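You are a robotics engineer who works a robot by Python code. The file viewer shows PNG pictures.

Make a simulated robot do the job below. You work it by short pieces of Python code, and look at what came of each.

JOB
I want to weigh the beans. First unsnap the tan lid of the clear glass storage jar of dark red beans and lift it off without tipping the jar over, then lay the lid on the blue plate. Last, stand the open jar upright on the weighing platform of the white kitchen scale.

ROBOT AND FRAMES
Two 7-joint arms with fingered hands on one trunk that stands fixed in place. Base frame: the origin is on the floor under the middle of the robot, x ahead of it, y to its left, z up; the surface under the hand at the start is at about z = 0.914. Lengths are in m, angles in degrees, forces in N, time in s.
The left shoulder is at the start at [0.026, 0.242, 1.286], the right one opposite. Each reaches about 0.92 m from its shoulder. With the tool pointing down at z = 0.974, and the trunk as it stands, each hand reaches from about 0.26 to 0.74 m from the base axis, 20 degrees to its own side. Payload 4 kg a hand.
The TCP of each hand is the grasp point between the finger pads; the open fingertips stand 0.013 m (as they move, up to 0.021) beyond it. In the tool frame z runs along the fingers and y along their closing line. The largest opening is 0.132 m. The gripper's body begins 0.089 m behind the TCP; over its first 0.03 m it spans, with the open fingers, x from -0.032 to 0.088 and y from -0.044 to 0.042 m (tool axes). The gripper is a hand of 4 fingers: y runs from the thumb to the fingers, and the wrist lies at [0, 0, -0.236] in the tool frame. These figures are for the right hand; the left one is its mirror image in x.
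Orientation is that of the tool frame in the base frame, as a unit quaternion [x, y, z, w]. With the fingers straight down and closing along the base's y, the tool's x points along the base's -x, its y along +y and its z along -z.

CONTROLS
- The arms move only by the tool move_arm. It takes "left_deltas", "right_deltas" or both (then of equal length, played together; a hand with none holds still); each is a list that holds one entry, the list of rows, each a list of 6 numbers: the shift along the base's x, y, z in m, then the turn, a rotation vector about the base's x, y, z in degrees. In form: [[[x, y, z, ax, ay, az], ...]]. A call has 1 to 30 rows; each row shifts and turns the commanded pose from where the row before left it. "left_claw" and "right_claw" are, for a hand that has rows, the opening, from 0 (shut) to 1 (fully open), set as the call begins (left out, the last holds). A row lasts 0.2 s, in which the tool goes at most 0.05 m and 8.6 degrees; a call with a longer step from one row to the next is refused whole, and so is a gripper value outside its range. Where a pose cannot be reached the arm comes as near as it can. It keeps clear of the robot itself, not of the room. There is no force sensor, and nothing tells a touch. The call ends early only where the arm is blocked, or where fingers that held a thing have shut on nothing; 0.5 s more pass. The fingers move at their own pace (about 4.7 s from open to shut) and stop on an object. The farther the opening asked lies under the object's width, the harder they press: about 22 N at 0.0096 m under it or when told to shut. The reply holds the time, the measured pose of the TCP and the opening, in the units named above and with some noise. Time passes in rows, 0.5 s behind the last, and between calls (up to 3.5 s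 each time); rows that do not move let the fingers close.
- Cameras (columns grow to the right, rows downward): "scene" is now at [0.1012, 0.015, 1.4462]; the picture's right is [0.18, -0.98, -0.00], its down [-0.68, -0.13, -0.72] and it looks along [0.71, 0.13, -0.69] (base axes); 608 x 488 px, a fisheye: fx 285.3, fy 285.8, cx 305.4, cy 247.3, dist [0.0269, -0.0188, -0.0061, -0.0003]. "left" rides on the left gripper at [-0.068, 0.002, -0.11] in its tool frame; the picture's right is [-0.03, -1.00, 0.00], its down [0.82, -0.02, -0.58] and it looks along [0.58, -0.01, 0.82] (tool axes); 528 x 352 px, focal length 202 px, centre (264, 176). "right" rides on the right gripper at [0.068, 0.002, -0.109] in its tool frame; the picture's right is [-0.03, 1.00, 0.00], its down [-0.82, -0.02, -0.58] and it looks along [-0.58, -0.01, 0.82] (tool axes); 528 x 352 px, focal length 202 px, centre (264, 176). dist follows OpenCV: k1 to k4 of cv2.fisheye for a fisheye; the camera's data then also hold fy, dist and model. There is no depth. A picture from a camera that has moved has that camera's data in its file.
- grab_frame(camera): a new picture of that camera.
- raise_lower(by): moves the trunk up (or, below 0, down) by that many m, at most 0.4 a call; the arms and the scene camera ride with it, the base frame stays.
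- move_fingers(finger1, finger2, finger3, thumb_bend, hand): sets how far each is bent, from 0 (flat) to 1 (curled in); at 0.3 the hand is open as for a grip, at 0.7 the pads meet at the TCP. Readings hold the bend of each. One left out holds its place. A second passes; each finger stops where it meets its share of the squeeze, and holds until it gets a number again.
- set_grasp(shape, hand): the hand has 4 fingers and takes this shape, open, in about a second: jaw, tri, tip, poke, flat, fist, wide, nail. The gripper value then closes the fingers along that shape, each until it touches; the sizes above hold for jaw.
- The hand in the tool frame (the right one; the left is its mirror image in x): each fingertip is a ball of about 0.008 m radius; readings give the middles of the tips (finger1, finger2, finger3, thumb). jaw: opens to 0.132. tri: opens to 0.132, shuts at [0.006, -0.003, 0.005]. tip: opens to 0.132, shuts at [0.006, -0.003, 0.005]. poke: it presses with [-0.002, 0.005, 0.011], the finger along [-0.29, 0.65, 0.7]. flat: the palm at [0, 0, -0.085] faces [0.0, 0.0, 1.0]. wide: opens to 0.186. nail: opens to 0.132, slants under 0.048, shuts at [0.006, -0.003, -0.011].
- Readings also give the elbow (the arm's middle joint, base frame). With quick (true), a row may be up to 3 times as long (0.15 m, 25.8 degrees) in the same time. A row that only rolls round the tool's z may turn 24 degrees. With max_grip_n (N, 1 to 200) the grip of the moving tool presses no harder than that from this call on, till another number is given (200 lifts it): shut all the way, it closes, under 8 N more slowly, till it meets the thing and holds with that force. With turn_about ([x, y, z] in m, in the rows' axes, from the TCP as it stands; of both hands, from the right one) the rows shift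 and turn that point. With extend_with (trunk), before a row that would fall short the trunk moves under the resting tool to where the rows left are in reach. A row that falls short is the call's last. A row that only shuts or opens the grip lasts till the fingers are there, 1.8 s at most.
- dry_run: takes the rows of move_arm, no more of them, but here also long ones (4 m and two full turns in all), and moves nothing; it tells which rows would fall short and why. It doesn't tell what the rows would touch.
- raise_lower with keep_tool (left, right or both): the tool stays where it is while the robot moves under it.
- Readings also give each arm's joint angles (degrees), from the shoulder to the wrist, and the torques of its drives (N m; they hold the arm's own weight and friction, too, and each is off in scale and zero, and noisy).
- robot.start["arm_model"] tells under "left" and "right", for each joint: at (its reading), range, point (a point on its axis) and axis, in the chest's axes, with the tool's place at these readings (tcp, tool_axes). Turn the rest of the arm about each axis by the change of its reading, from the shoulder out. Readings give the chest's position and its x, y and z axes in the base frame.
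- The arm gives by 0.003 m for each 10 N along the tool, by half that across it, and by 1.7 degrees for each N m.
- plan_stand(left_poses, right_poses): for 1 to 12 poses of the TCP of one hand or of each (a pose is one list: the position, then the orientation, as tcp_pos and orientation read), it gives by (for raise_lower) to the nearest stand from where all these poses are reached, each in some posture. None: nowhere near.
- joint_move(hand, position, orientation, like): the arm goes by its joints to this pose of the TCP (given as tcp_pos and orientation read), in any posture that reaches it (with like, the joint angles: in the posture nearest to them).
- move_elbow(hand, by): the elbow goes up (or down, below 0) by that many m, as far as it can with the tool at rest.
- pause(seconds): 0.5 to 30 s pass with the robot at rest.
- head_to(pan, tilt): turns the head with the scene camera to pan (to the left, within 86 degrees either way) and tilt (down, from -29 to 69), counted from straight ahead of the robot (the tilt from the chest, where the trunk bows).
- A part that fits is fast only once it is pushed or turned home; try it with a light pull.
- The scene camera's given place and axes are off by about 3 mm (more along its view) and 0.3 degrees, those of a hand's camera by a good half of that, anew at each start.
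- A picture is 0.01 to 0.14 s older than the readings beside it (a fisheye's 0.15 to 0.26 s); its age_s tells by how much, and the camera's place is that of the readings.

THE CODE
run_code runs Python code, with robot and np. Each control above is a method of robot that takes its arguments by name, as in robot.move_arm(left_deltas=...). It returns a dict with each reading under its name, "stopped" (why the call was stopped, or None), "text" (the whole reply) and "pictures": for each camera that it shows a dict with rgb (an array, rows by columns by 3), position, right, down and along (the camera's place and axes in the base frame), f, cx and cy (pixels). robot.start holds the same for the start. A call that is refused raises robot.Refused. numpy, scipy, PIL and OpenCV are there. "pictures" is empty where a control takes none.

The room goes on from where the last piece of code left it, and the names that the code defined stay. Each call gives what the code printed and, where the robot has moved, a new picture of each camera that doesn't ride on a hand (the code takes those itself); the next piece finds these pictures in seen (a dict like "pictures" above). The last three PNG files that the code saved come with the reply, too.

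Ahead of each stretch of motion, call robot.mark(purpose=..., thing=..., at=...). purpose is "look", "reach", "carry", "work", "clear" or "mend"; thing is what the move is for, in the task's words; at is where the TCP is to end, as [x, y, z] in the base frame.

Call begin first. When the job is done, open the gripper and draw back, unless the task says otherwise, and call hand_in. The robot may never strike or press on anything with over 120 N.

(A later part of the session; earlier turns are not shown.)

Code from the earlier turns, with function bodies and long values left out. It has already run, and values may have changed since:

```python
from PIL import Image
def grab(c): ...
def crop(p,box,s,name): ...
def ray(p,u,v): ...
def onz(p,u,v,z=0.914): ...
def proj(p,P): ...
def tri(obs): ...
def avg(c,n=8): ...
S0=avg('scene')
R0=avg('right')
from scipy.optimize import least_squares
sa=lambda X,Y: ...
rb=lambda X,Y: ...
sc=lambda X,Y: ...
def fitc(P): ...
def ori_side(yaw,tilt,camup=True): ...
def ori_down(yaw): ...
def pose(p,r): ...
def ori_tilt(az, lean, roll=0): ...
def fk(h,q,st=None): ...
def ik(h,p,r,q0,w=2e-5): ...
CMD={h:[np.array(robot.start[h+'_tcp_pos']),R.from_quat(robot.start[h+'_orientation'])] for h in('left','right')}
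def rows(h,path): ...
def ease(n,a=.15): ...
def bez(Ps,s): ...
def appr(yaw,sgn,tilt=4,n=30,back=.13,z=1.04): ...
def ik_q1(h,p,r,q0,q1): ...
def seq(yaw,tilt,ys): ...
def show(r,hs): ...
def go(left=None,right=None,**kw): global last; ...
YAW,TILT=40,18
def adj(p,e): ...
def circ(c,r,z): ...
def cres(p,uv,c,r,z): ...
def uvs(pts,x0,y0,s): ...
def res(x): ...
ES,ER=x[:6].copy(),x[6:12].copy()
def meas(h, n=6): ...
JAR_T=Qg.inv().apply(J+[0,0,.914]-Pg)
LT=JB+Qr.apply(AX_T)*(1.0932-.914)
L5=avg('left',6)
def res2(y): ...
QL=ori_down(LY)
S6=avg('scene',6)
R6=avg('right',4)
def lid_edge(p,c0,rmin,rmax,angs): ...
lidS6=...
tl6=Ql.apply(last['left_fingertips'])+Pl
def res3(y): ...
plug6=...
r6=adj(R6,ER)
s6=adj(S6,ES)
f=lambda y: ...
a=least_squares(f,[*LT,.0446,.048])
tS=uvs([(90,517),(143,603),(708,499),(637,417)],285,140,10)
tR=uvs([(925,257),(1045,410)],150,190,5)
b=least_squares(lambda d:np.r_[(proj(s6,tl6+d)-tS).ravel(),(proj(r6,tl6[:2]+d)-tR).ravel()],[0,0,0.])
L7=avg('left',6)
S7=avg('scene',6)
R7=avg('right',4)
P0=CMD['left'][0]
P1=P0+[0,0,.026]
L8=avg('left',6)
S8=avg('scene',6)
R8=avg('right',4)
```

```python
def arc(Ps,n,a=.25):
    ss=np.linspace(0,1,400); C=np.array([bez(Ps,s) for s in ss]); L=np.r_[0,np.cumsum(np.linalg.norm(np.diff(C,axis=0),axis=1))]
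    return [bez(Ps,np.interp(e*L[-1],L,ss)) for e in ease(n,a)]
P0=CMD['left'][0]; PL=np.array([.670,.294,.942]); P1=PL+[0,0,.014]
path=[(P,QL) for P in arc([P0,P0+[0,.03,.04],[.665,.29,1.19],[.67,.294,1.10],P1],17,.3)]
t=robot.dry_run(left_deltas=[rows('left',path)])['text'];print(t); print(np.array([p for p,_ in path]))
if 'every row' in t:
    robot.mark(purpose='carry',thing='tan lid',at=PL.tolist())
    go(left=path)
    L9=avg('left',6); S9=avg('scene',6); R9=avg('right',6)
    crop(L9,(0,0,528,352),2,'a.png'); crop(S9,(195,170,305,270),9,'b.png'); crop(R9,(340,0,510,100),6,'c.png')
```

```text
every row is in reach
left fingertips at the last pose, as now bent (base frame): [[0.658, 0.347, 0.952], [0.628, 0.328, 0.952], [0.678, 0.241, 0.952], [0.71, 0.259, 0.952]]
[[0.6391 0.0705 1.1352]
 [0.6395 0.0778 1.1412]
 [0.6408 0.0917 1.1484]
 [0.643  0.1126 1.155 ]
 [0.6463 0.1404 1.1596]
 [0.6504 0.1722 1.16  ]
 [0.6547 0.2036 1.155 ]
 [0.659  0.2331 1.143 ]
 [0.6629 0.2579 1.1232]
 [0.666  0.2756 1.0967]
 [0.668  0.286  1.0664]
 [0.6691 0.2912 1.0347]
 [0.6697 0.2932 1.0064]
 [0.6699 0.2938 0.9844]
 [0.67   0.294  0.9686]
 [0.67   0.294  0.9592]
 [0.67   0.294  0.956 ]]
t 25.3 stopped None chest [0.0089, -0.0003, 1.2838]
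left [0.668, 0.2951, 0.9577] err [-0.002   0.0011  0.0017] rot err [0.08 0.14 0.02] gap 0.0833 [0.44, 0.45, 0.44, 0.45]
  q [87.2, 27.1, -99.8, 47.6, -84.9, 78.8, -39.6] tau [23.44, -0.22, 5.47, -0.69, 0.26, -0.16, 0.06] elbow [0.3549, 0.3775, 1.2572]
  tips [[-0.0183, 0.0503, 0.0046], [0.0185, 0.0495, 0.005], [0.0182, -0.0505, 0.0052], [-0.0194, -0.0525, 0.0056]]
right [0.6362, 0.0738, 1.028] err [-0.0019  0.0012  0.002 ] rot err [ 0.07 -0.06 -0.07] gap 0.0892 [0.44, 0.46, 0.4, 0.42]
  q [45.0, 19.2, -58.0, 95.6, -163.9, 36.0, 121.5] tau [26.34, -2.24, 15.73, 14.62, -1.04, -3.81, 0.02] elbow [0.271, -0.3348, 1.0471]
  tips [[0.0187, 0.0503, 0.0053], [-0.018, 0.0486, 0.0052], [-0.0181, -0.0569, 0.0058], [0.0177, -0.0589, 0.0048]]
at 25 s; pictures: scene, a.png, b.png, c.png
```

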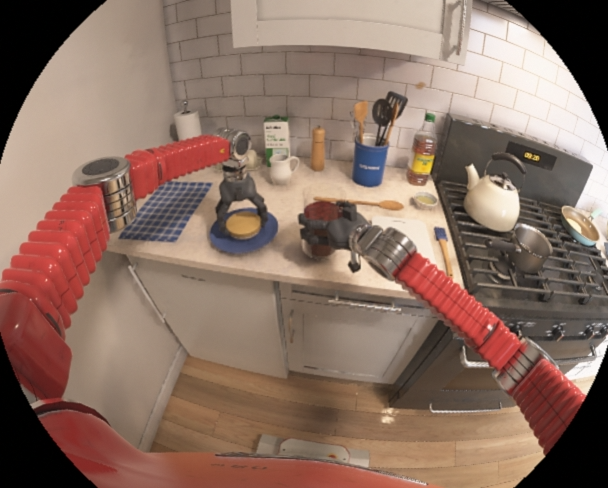

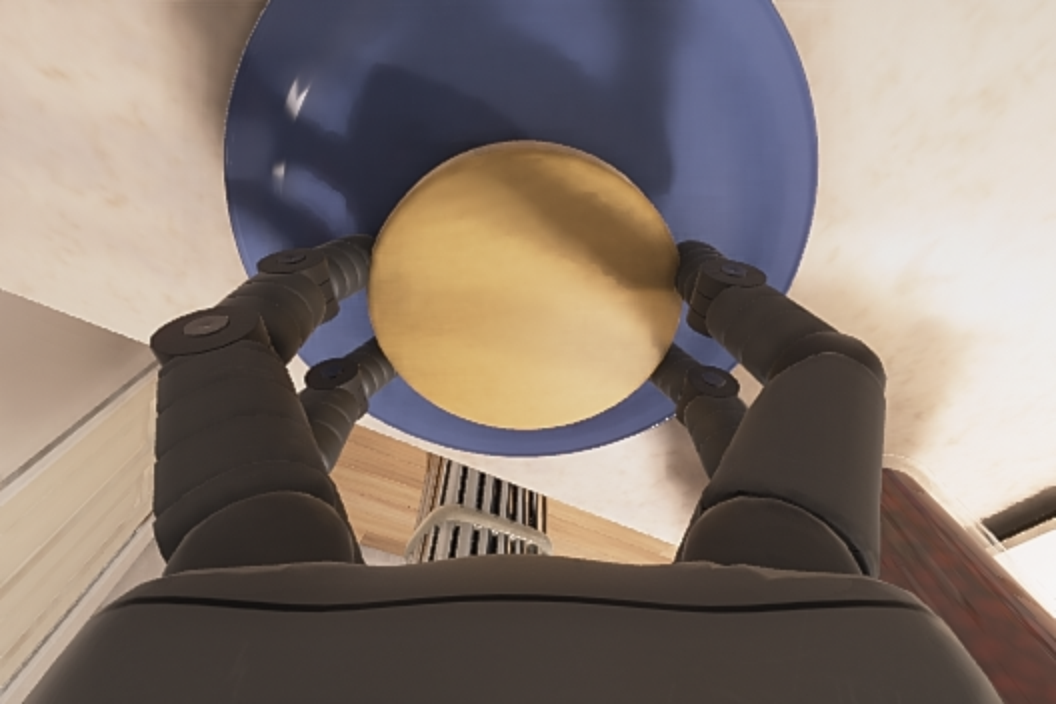

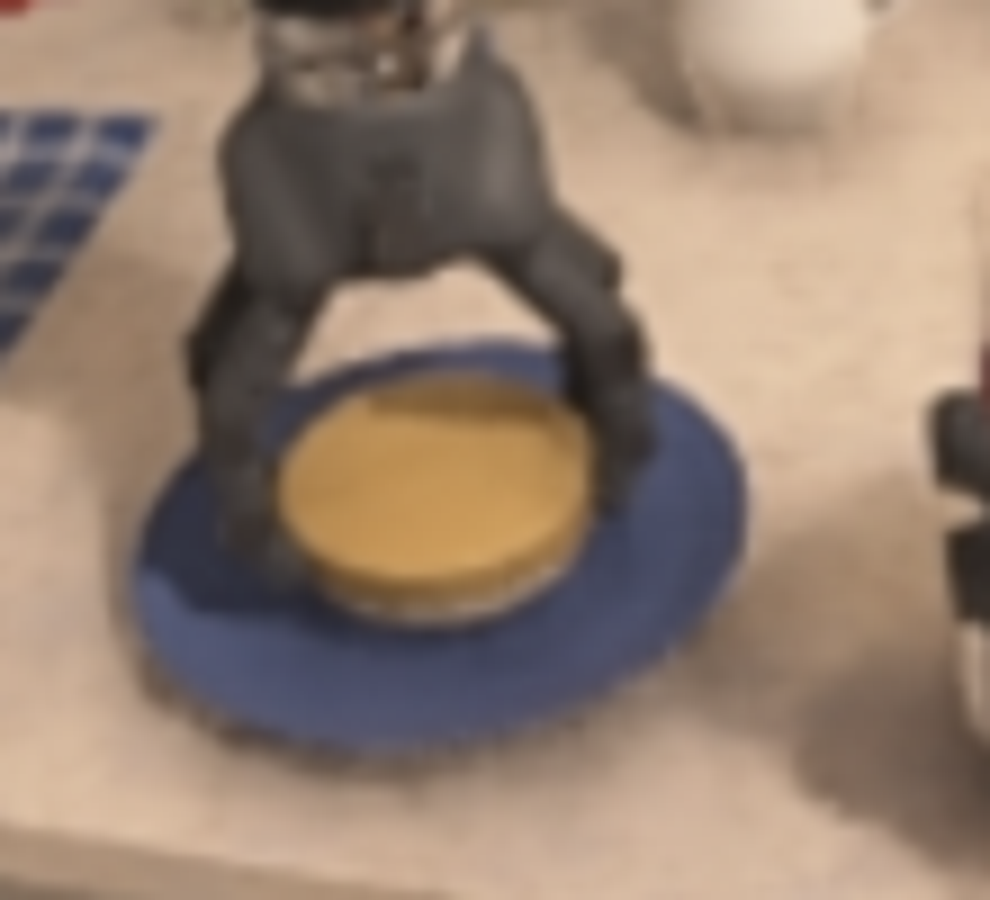

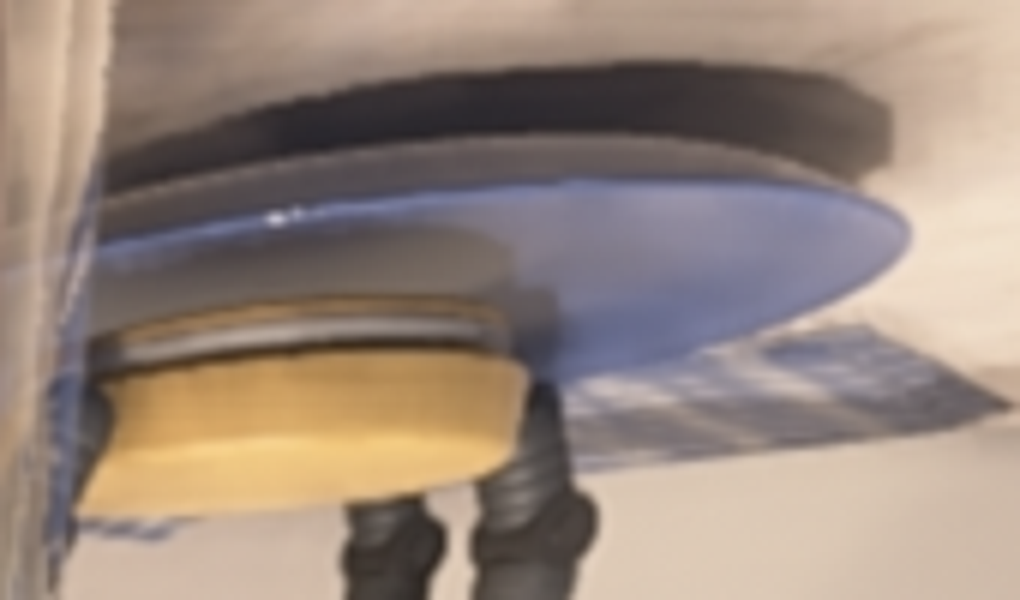

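```python
P0=CMD['left'][0]; P1=P0-[0,0,.015]
go(left=[(P0+(P1-P0)*s,QL) for s in (.25,.55,.8,.94,1)])
L10=avg('left',4); R10=avg('right',6)
crop(L10,(0,0,528,352),2,'a.png'); crop(R10,(340,0,510,100),6,'c.png')
```

```text
t 26.8 stopped None chest [0.0088, -0.0004, 1.2838]
left [0.6679, 0.2944, 0.9431] err [-0.0021  0.0004  0.0021] rot err [-0.03  0.11  0.02] gap 0.0831 [0.44, 0.45, 0.44, 0.45]
  q [85.9, 26.5, -99.8, 46.3, -85.0, 77.6, -40.3] tau [21.67, 0.08, 4.92, -0.87, 0.28, 0.05, -0.05] elbow [0.3525, 0.3741, 1.2484]
  tips [[-0.0183, 0.0503, 0.0046], [0.0185, 0.0495, 0.005], [0.0182, -0.0505, 0.0052], [-0.0194, -0.0525, 0.0056]]
right [0.6361, 0.0737, 1.028] err [-0.002   0.0011  0.002 ] rot err [ 0.07 -0.06 -0.07] gap 0.0892 [0.44, 0.46, 0.4, 0.42]
  q [45.0, 19.2, -58.0, 95.6, -163.9, 36.0, 121.5] tau [26.53, -2.56, 15.74, 14.12, -0.96, -3.78, 0.0] elbow [0.271, -0.3348, 1.0471]
  tips [[0.0187, 0.0503, 0.0053], [-0.018, 0.0486, 0.0052], [-0.0181, -0.0569, 0.0058], [0.0177, -0.0589, 0.0048]]
at 27 s; pictures: scene, a.png, c.png
```

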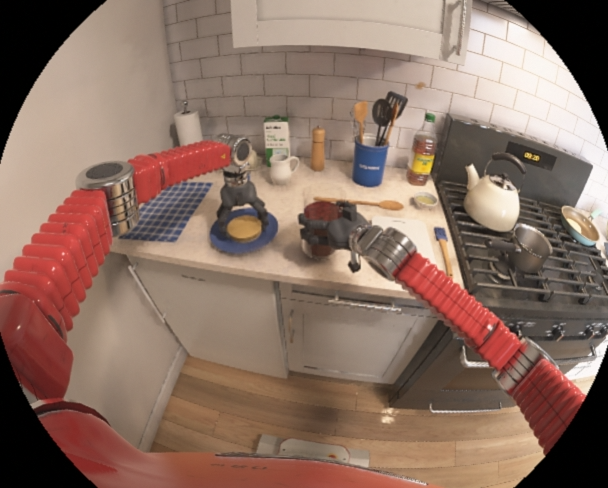

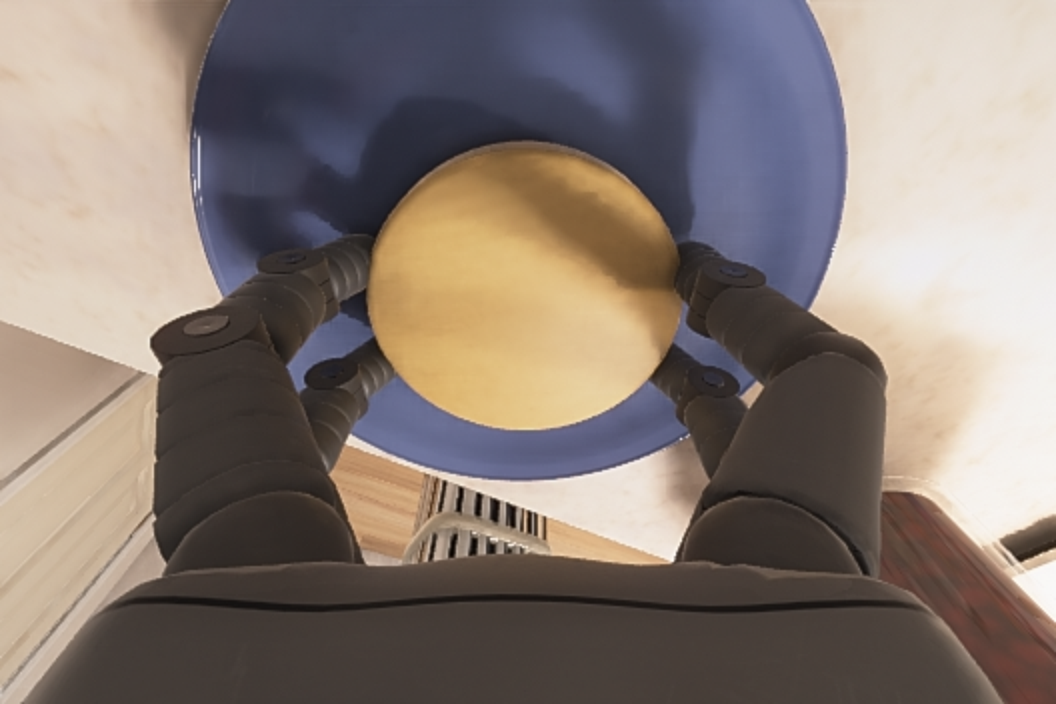

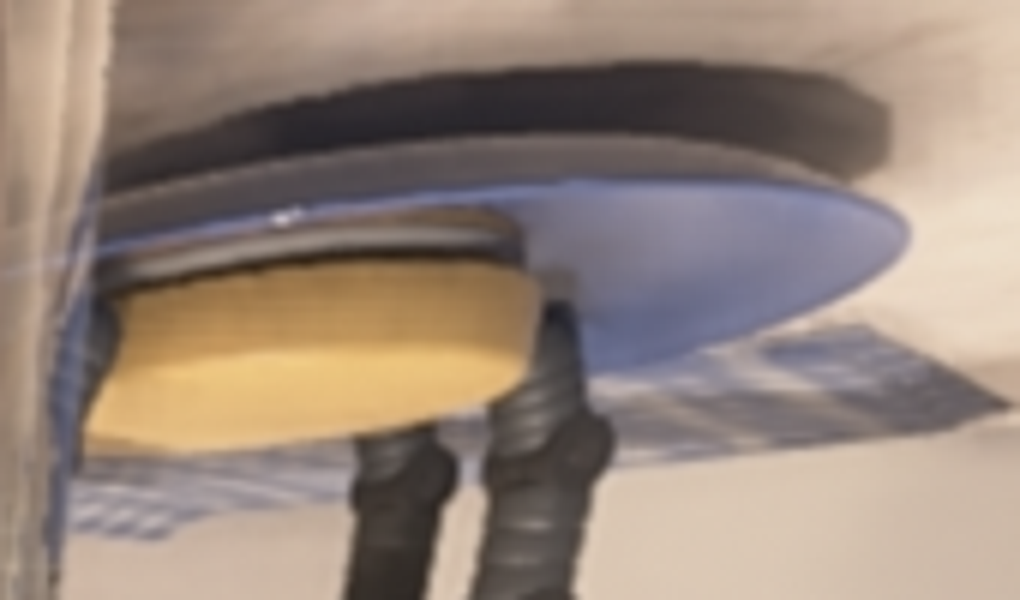

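```python
P0=CMD['left'][0]; P1=np.array([.54,.32,1.10])
robot.mark(purpose='clear',thing='tan lid',at=P1.tolist())
r=go(left=[(P0,QL)],left_claw=.83)
if r['left_finger_gap']>.104:
    go(left=[(P,QL) for P in arc([P0,P0+[0,0,.08],P0+[-.02,0,.14],P1],10,.35)])
S11=avg('scene',6); R11=avg('right',4)
crop(S11,(190,150,460,300),4,'a.png'); crop(R11,(0,0,528,352),2,'b.png')
# scale outline
r0=adj(R0,ER); s0=adj(S0,ES)
print(np.array([onz(r0,*rb(*q)[1:],.936) for q in [(95,120),(545,80),(520,575),(165,600),(320,200)]]))
print(np.array([onz(s0,*sc(*q)[1:],.936) for q in [(728,265),(935,280),(987,497),(735,480),(865,442)]]))
```

```text
t 28.7 stopped None chest [0.0089, -0.0003, 1.2837]
left [0.6677, 0.2939, 0.9422] err [-0.0023 -0.0001  0.0012] rot err [0.08 0.14 0.02] gap 0.1091 [0.37, 0.37, 0.37, 0.37]
  q [85.8, 26.2, -99.9, 45.9, -85.1, 77.6, -40.4] tau [23.53, -0.31, 5.52, -0.94, 0.34, -0.11, -0.02] elbow [0.3548, 0.3696, 1.2468]
  tips [[-0.0178, 0.0635, 0.0064], [0.0181, 0.0627, 0.006], [0.0175, -0.0629, 0.0039], [-0.019, -0.063, 0.0053]]
right [0.6362, 0.0738, 1.0279] err [-0.0019  0.0012  0.0019] rot err [ 0.07 -0.06 -0.07] gap 0.0892 [0.44, 0.46, 0.4, 0.42]
  q [45.0, 19.2, -58.0, 95.6, -163.9, 36.0, 121.5] tau [26.88, -2.29, 16.54, 14.3, -0.99, -3.75, 0.05] elbow [0.271, -0.3348, 1.0471]
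  tips [[0.0187, 0.0503, 0.0053], [-0.018, 0.0486, 0.0052], [-0.0181, -0.0569, 0.0058], [0.0177, -0.0589, 0.0048]]
t 31.2 stopped None chest [0.0089, -0.0006, 1.2848]
left [0.5373, 0.3202, 1.1009] err [-0.0027  0.0002  0.0009] rot err [0.11 0.03 0.02] gap 0.1091 [0.37, 0.37, 0.37, 0.37]
  q [103.2, 52.1, -98.4, 91.8, -82.9, 90.8, -20.7] tau [17.95, -3.39, 7.77, -1.07, 0.42, 0.01, -0.06] elbow [0.2636, 0.5035, 1.3314]
  tips [[-0.0178, 0.0635, 0.0064], [0.0181, 0.0627, 0.006], [0.0175, -0.0629, 0.0039], [-0.019, -0.063, 0.0053]]
right [0.6364, 0.0737, 1.0278] err [-0.0017  0.0011  0.0018] rot err [ 0.07 -0.06 -0.07] gap 0.0892 [0.44, 0.46, 0.4, 0.42]
  q [44.9, 19.2, -58.1, 95.5, -163.9, 35.9, 121.5] tau [26.63, -1.56, 15.78, 14.84, -0.99, -3.84, 0.01] elbow [0.271, -0.3348, 1.0471]
  tips [[0.0187, 0.0503, 0.0053], [-0.018, 0.0486, 0.0052], [-0.0181, -0.0569, 0.0058], [0.0177, -0.0589, 0.0048]]
[[ 0.5924 -0.2346  0.936 ]
 [ 0.5829 -0.0725  0.936 ]
 [ 0.7955 -0.061   0.936 ]
 [ 0.8051 -0.2246  0.936 ]
 [ 0.6232 -0.1528  0.936 ]]
[[ 0.7935 -0.0615  0.936 ]
 [ 0.8108 -0.2251  0.936 ]
 [ 0.5897 -0.2322  0.936 ]
 [ 0.5776 -0.0678  0.936 ]
 [ 0.6247 -0.153   0.936 ]]
at 31 s; pictures: scene, a.png, b.png
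```

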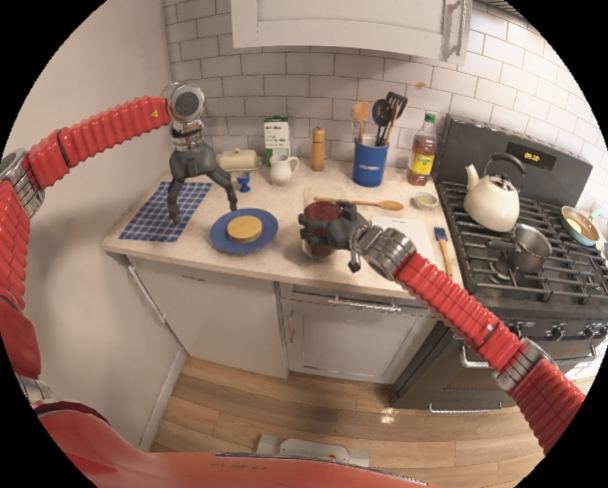

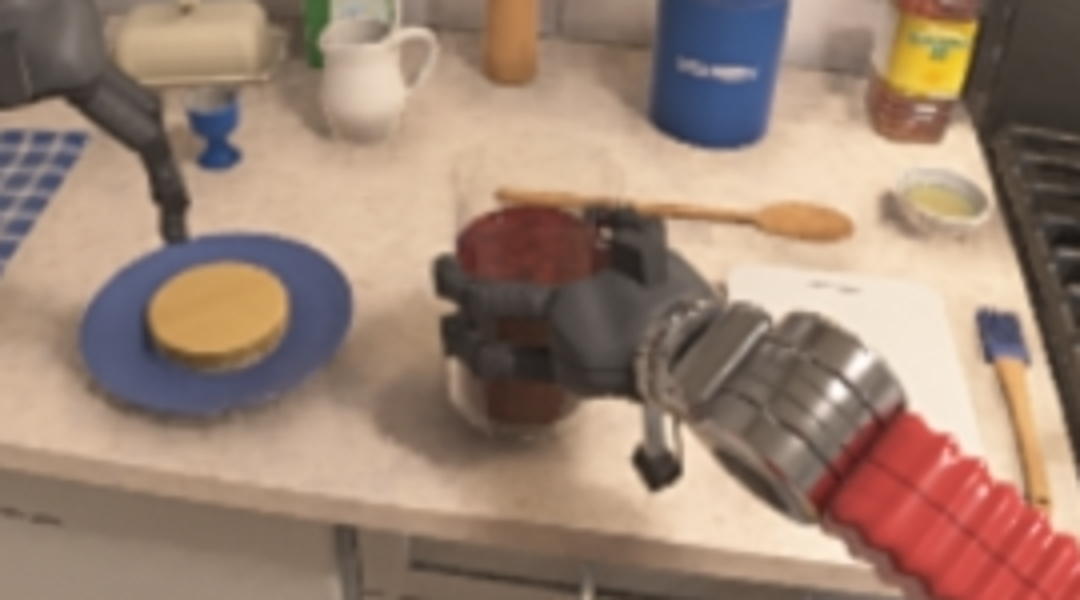

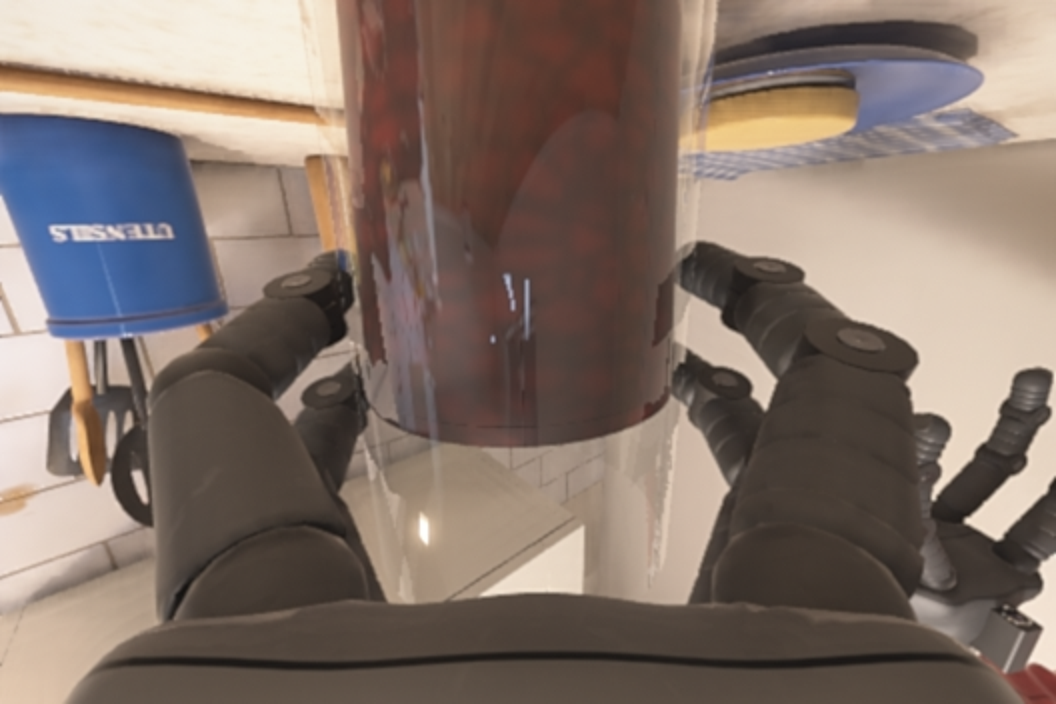

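```python
YS=25; QS=ori_side(YS,TILT,False); SC=np.array([.712,-.146,.936])
Pr,Qr=meas('right'); bias=Pr-CMD['right'][0]
PS=SC-QS.apply(JAR_T)-bias+[0,0,.0005]; print(PS)
P0=CMD['right'][0]; P1=PS+[0,0,.009]; n=15
path=[(P,ori_side(YAW+(YS-YAW)*min(1,s/.9),TILT,False)) for P,s in zip(arc([P0,P0+[.003,-.01,.06],P1+[0,0,.05],P1],n,.35),ease(n,.35))]
print(np.array([P+bias+Q.apply(JAR_T) for P,Q in path]))
t=robot.dry_run(right_deltas=[rows('right',path)])['text'];print(t)
if 'every row' in t:
    robot.mark(purpose='carry',thing='open jar',at=PS.tolist())
    go(right=path)
    S12=avg('scene',6); R12=avg('right',4); L12=avg('left',4)
    crop(S12,(345,160,475,290),7,'a.png'); crop(R12,(0,0,528,352),2,'b.png'); crop(L12,(0,0,528,352),2,'c.png')
```

```text
[ 0.7159 -0.1437  1.0303]
[[ 0.6352  0.0693  0.9347]
 [ 0.6362  0.0665  0.9416]
 [ 0.6388  0.0587  0.9512]
 [ 0.6437  0.0448  0.9608]
 [ 0.6508  0.0248  0.9691]
 [ 0.6594  0.0006  0.9753]
 [ 0.6683 -0.0242  0.9789]
 [ 0.6772 -0.0491  0.9803]
 [ 0.6861 -0.074   0.9796]
 [ 0.695  -0.0988  0.9765]
 [ 0.7024 -0.1195  0.971 ]
 [ 0.7079 -0.1346  0.9636]
 [ 0.711  -0.1432  0.955 ]
 [ 0.7119 -0.1458  0.948 ]
 [ 0.712  -0.146   0.9455]]
every row is in reach
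right fingertips at the last pose, as now bent (base frame): [[0.693, -0.098, 1.023], [0.704, -0.095, 1.057], [0.749, -0.19, 1.057], [0.739, -0.197, 1.023]]
t 34.7 stopped None chest [0.0088, -0.0009, 1.2843]
left [0.5372, 0.3201, 1.1009] err [-0.0028  0.0001  0.0009] rot err [0.08 0.14 0.02] gap 0.1091 [0.37, 0.37, 0.37, 0.37]
  q [103.2, 52.1, -98.4, 91.8, -82.8, 90.9, -20.7] tau [17.82, -3.2, 7.84, -1.01, 0.32, -0.09, -0.03] elbow [0.2627, 0.5053, 1.3314]
  tips [[-0.0178, 0.0635, 0.0064], [0.0181, 0.0627, 0.006], [0.0175, -0.0629, 0.0039], [-0.019, -0.063, 0.0053]]
right [0.7138, -0.1436, 1.0422] err [-0.0021  0.0001  0.0029] rot err [0.02 0.26 0.05] gap 0.0891 [0.44, 0.46, 0.4, 0.42]
  q [45.0, 36.3, -49.3, 93.5, -155.4, 31.4, 121.1] tau [27.67, 2.41, 18.1, 13.46, -0.84, -3.73, 0.03] elbow [0.247, -0.4328, 1.0839]
  tips [[0.0187, 0.0503, 0.0053], [-0.018, 0.0486, 0.0052], [-0.0181, -0.0569, 0.0058], [0.0177, -0.0589, 0.0048]]
at 35 s; pictures: scene, a.png, b.png, c.png
```

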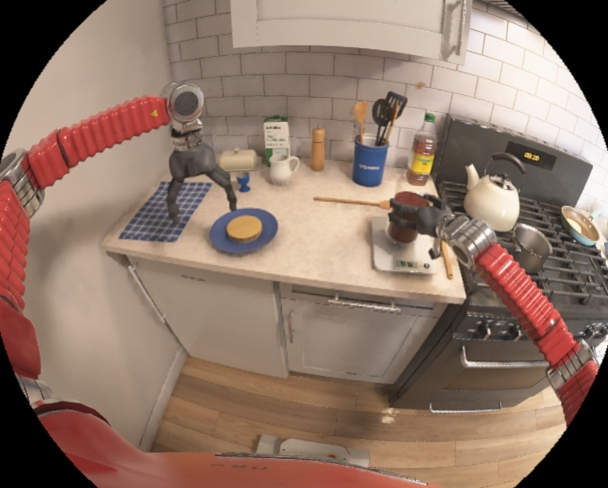

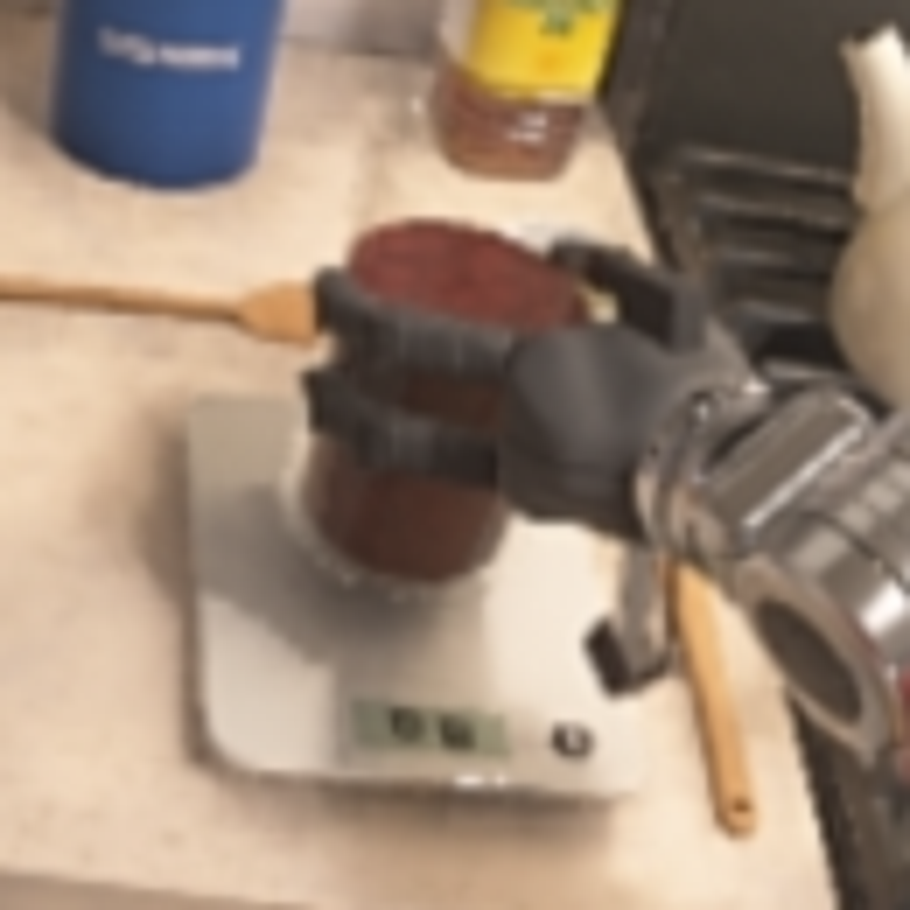

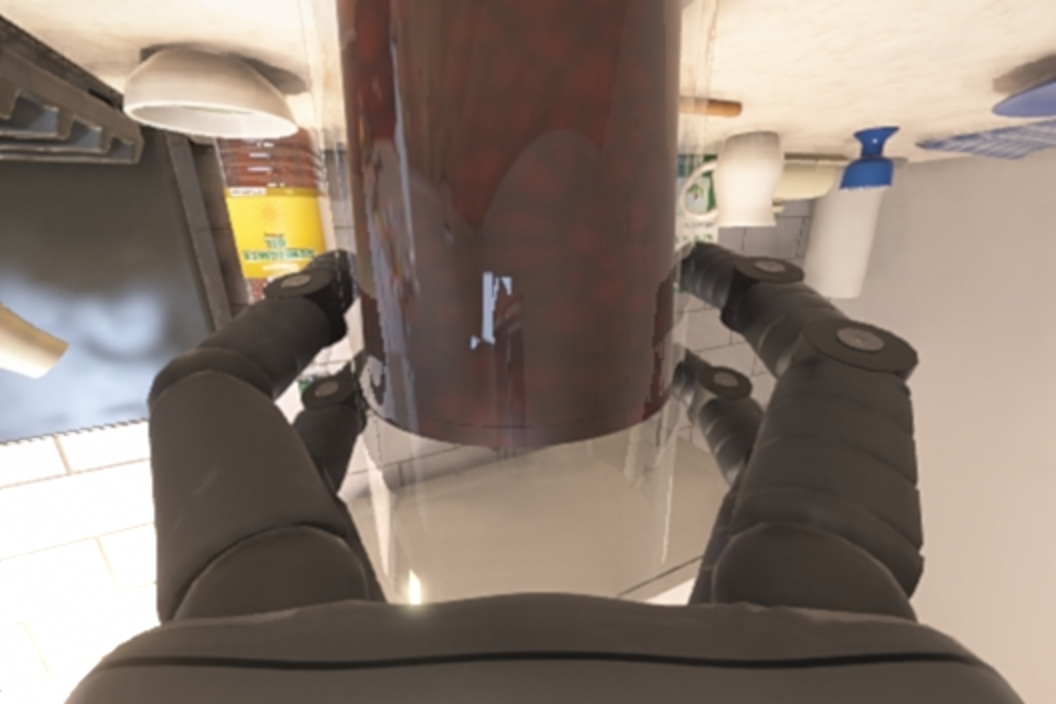

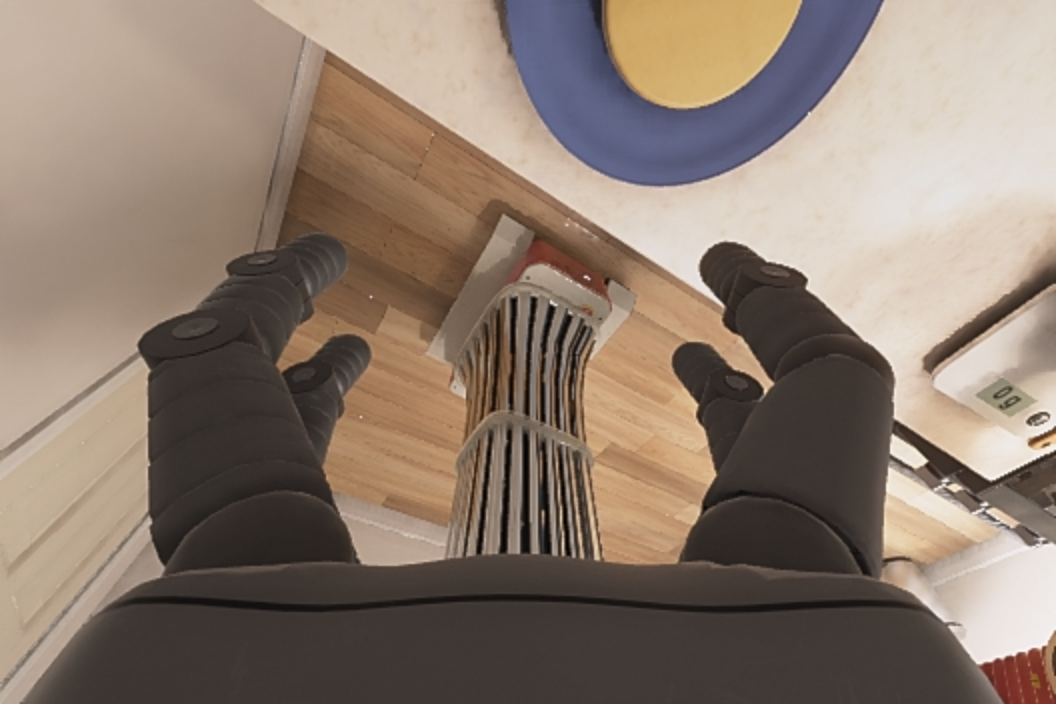

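```python
P0=CMD['right'][0]; P1=P0-[0,0,.011]
go(right=[(P0+(P1-P0)*s,QS) for s in (.25,.55,.78,.92,1)])
def disp(name):
    L=avg('left',4); Image.fromarray(L['rgb']).crop((472,172,528,228)).resize((672,672),Image.BICUBIC).rotate(50).save(name)
S13=avg('scene',6); crop(S13,(345,160,475,290),7,'a.png'); disp('b.png')
```

```text
t 36.2 stopped None chest [0.0088, -0.001, 1.2852]
left [0.5372, 0.32, 1.1009] err [-0.0028  0.      0.0009] rot err [0.19 0.17 0.02] gap 0.1091 [0.37, 0.37, 0.37, 0.37]
  q [103.1, 52.0, -98.4, 91.8, -82.9, 90.7, -20.7] tau [18.15, -2.99, 7.74, -0.72, 0.34, -0.06, -0.01] elbow [0.2648, 0.5023, 1.3331]
  tips [[-0.0178, 0.0635, 0.0064], [0.0181, 0.0627, 0.006], [0.0175, -0.0629, 0.0039], [-0.019, -0.063, 0.0053]]
right [0.715, -0.1426, 1.0314] err [-0.0009  0.0011  0.0031] rot err [-0.04  0.25  0.14] gap 0.0891 [0.44, 0.46, 0.4, 0.42]
  q [44.1, 35.8, -49.4, 92.5, -156.3, 30.1, 121.1] tau [27.76, 2.2, 17.87, 13.39, -0.88, -3.67, 0.03] elbow [0.2469, -0.4321, 1.0796]
  tips [[0.0187, 0.0503, 0.0053], [-0.018, 0.0486, 0.0052], [-0.0181, -0.0569, 0.0058], [0.0201, -0.0587, 0.0048]]
at 36 s; pictures: scene, a.png, b.png
```

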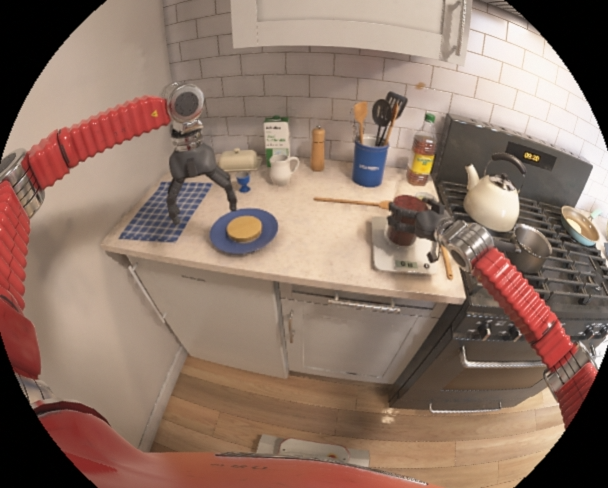

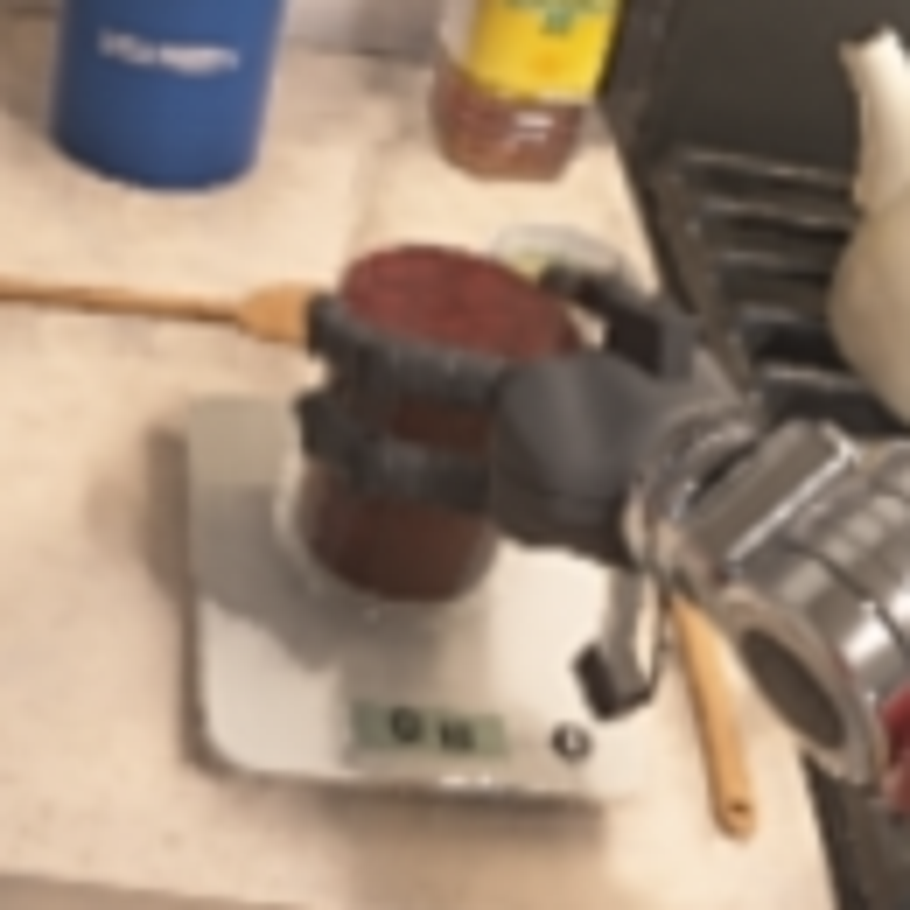

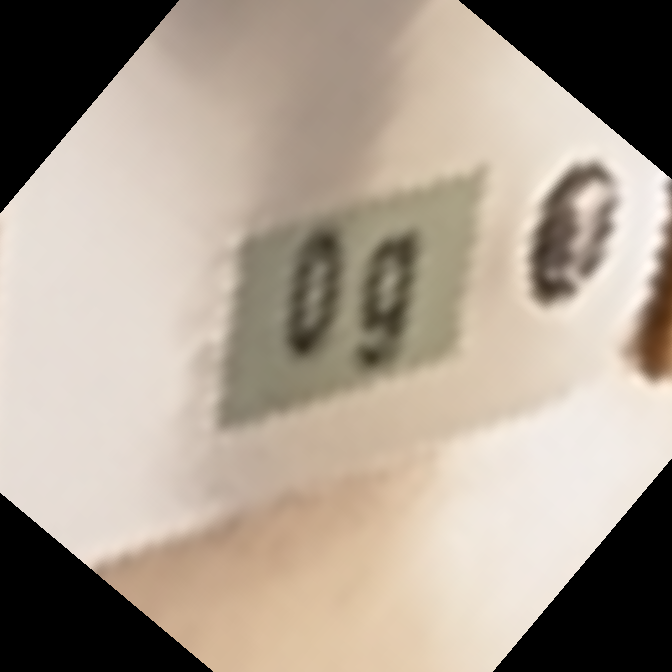

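```python
print(tri([(adj(S0,ES),*sc(852,454)[1:]),(adj(R0,ER),*rb(346,171)[1:]),(L5,706/2-.5,315/2-.5),(L12,1002/2-.5,391/2-.5)]))
P0=CMD['right'][0]; P1=P0-[0,0,.003]
go(right=[(P0+(P1-P0)*s,QS) for s in (.4,.75,1)])
S13=avg('scene',6); crop(S13,(345,160,475,290),7,'a.png'); disp('b.png')
```

```text
(array([ 0.6157, -0.1424,  0.9269]), [0.005121072844585271, 0.00038600817829172445, 0.0026437970046685713, 0.0029990496684058044])
t 37.3 stopped None chest [0.0084, -0.0009, 1.2853]
left [0.537, 0.3201, 1.1011] err [-0.003   0.0001  0.0011] rot err [0.08 0.14 0.02] gap 0.1091 [0.37, 0.37, 0.37, 0.37]
  q [103.1, 52.1, -98.4, 91.8, -82.9, 90.7, -20.8] tau [17.78, -3.09, 7.54, -0.93, 0.33, -0.12, -0.03] elbow [0.2648, 0.5023, 1.3331]
  tips [[-0.0178, 0.0635, 0.0064], [0.0181, 0.0627, 0.006], [0.0175, -0.0629, 0.0039], [-0.019, -0.063, 0.0053]]
right [0.715, -0.1424, 1.0282] err [-0.0009  0.0013  0.0029] rot err [-0.2   0.21  0.16] gap 0.0891 [0.44, 0.46, 0.4, 0.42]
  q [44.0, 35.6, -49.5, 92.1, -156.4, 29.9, 120.8] tau [23.61, 2.1, 13.89, 11.33, -0.35, -2.43, 0.13] elbow [0.2458, -0.4268, 1.0804]
  tips [[0.0187, 0.0503, 0.0053], [-0.018, 0.0486, 0.0052], [-0.0181, -0.0569, 0.0058], [0.0178, -0.0587, 0.005]]
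at 37 s; pictures: scene, a.png, b.png
```

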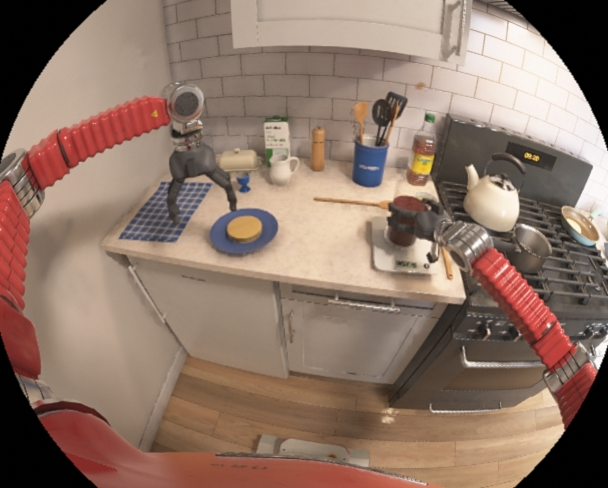

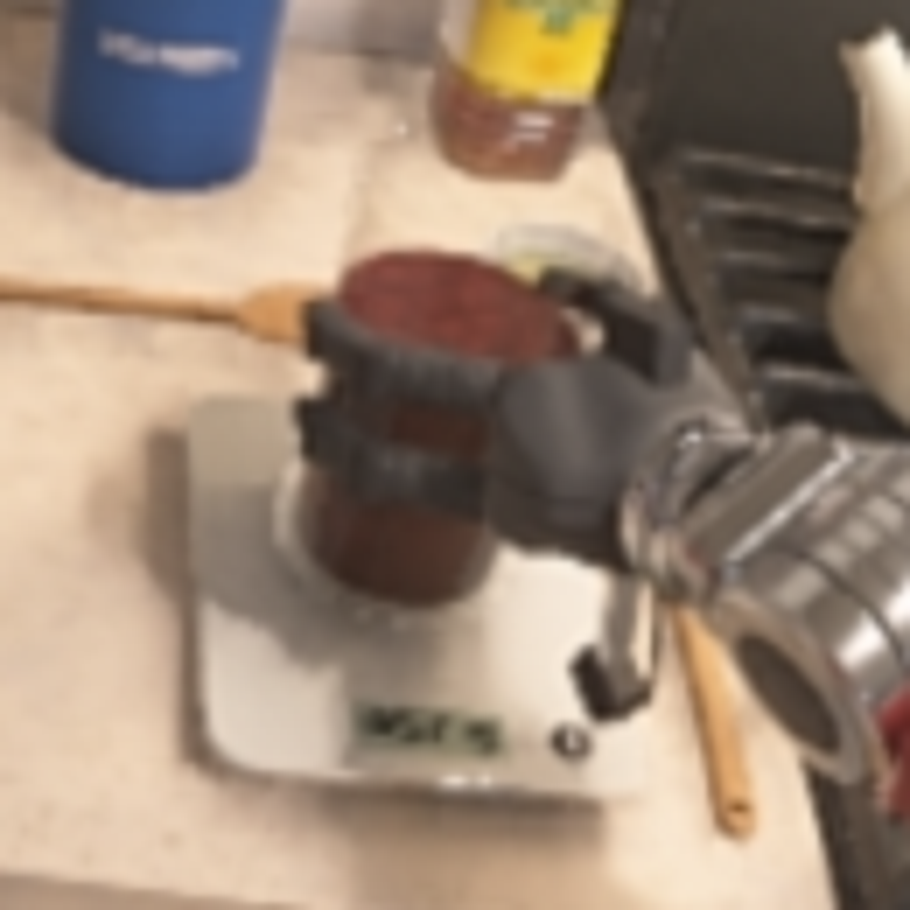

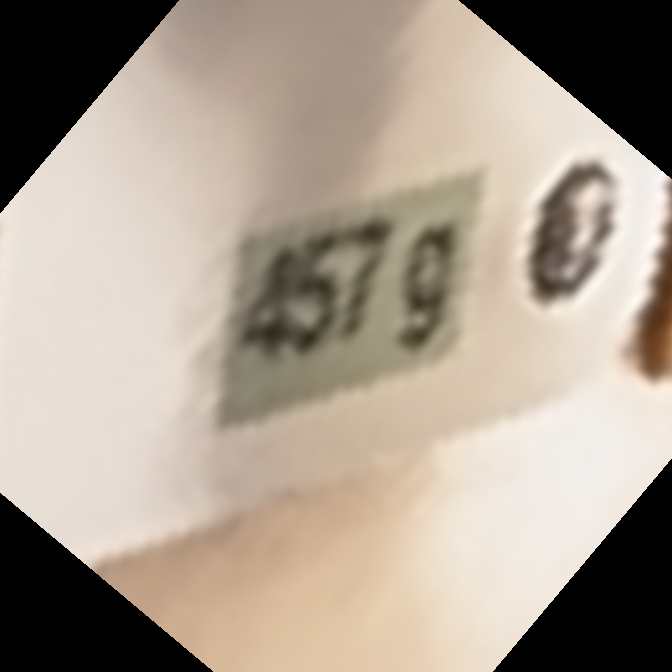

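```python
P0=CMD['right'][0]; d=np.array([np.cos(np.radians(YS)),np.sin(np.radians(YS)),0]); P1=np.array([.575,-.195,1.11])
path=[(P,QS) for P in arc([P0,P0-.06*d+[0,0,.02],P0-.11*d+[0,0,.055],P1],10,.35)]
t=robot.dry_run(right_deltas=[rows('right',path)])['text'];print(t)
robot.mark(purpose='clear',thing='open jar',at=P1.tolist())
r=go(right=[(P0,QS)],right_claw=1.0)
if r['right_finger_gap']>.125 and 'every row' in t: go(right=path)
S14=avg('scene',6); R14=avg('right',4); crop(S14,(190,150,460,300),4,'a.png'); disp('b.png')
Image.fromarray(R14['rgb']).resize((1056,704),Image.BICUBIC).rotate(180).save('c.png')
```

```text
every row is in reach
right fingertips at the last pose, as now bent (base frame): [[0.552, -0.149, 1.094], [0.563, -0.146, 1.128], [0.608, -0.241, 1.128], [0.598, -0.248, 1.094]]
t 39.6 stopped None chest [0.0073, -0.0003, 1.2853]
left [0.5365, 0.3202, 1.1008] err [-0.0035  0.0002  0.0008] rot err [0.11 0.03 0.02] gap 0.1091 [0.37, 0.37, 0.37, 0.37]
  q [103.1, 52.0, -98.4, 91.8, -82.9, 90.8, -20.8] tau [17.91, -3.0, 7.73, -0.79, 0.33, -0.1, -0.04] elbow [0.2648, 0.5023, 1.3331]
  tips [[-0.0178, 0.0635, 0.0064], [0.0181, 0.0627, 0.006], [0.0175, -0.0629, 0.0039], [-0.019, -0.063, 0.0053]]
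right [0.7149, -0.1427, 1.0277] err [-0.001   0.001   0.0024] rot err [-0.01  0.09  0.14] gap 0.13 [0.29, 0.3, 0.3, 0.31]
  q [43.8, 35.5, -49.3, 91.9, -156.4, 29.7, 120.8] tau [19.74, 2.62, 10.67, 8.37, -0.23, -1.16, 0.02] elbow [0.247, -0.4314, 1.0759]
  tips [[0.0176, 0.0743, 0.0049], [-0.018, 0.0742, 0.0046], [-0.0172, -0.074, 0.0049], [0.0183, -0.0738, 0.0042]]
t 42.1 stopped None chest [0.0072, -0.0003, 1.2852]
left [0.5364, 0.3202, 1.1008] err [-0.0036  0.0002  0.0008] rot err [0.11 0.03 0.02] gap 0.1091 [0.37, 0.37, 0.37, 0.37]
  q [103.1, 52.0, -98.4, 91.8, -82.9, 90.8, -20.8] tau [17.5, -2.62, 7.72, -0.89, 0.33, -0.09, 0.01] elbow [0.2625, 0.5037, 1.3303]
  tips [[-0.0178, 0.0635, 0.0064], [0.0181, 0.0627, 0.006], [0.0175, -0.0629, 0.0039], [-0.019, -0.063, 0.0053]]
right [0.5734, -0.1947, 1.1121] err [-0.0016  0.0003  0.0021] rot err [-0.03  0.08 -0.01] gap 0.13 [0.3, 0.3, 0.3, 0.31]
  q [32.8, 57.2, -39.1, 126.8, -155.9, 42.2, 132.8] tau [12.92, 6.27, 11.62, 7.22, -0.42, -1.02, 0.07] elbow [0.1557, -0.5291, 1.1222]
  tips [[0.0176, 0.0743, 0.0049], [-0.018, 0.0742, 0.0046], [-0.0172, -0.074, 0.0049], [0.0183, -0.0738, 0.0042]]
at 42 s; pictures: scene, a.png, b.png, c.png
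```

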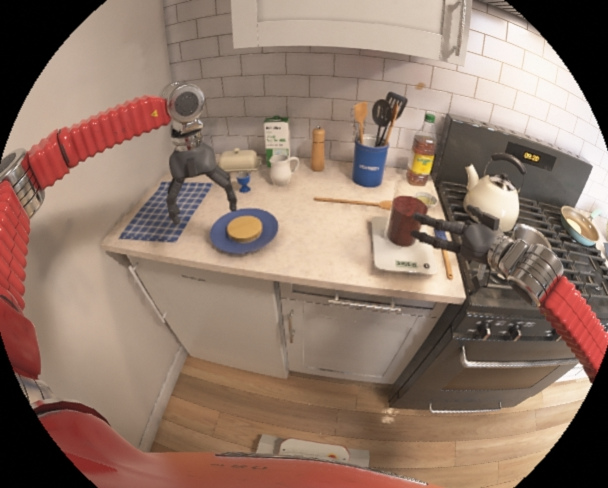

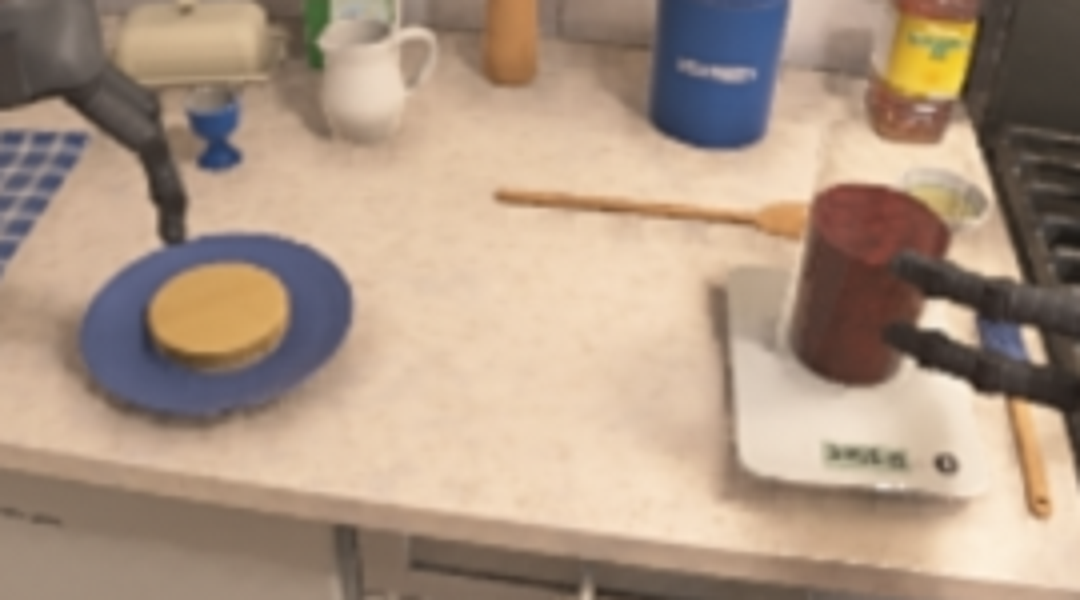

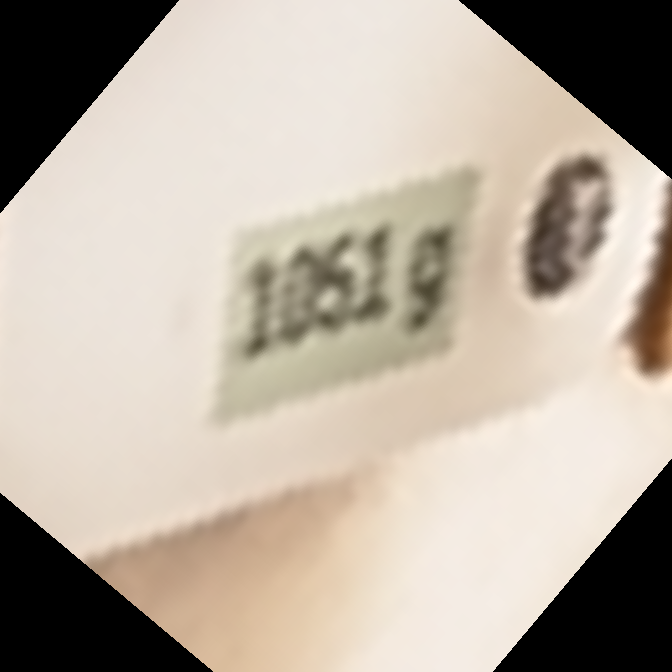

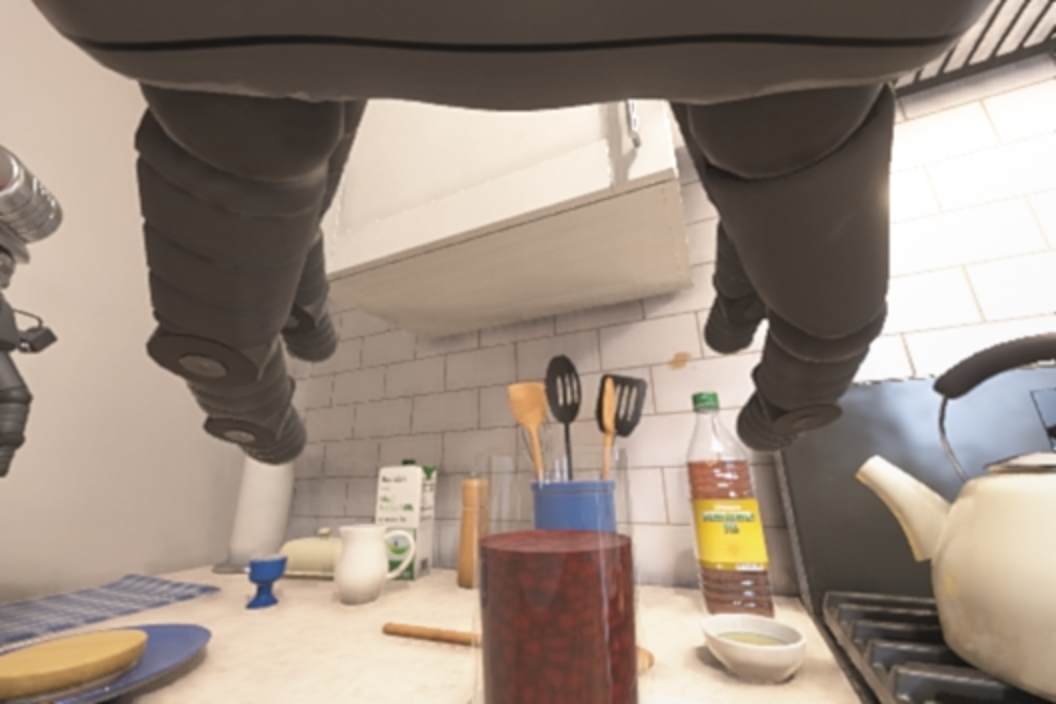

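Request:
hand_in()

```text
Handed in.
```

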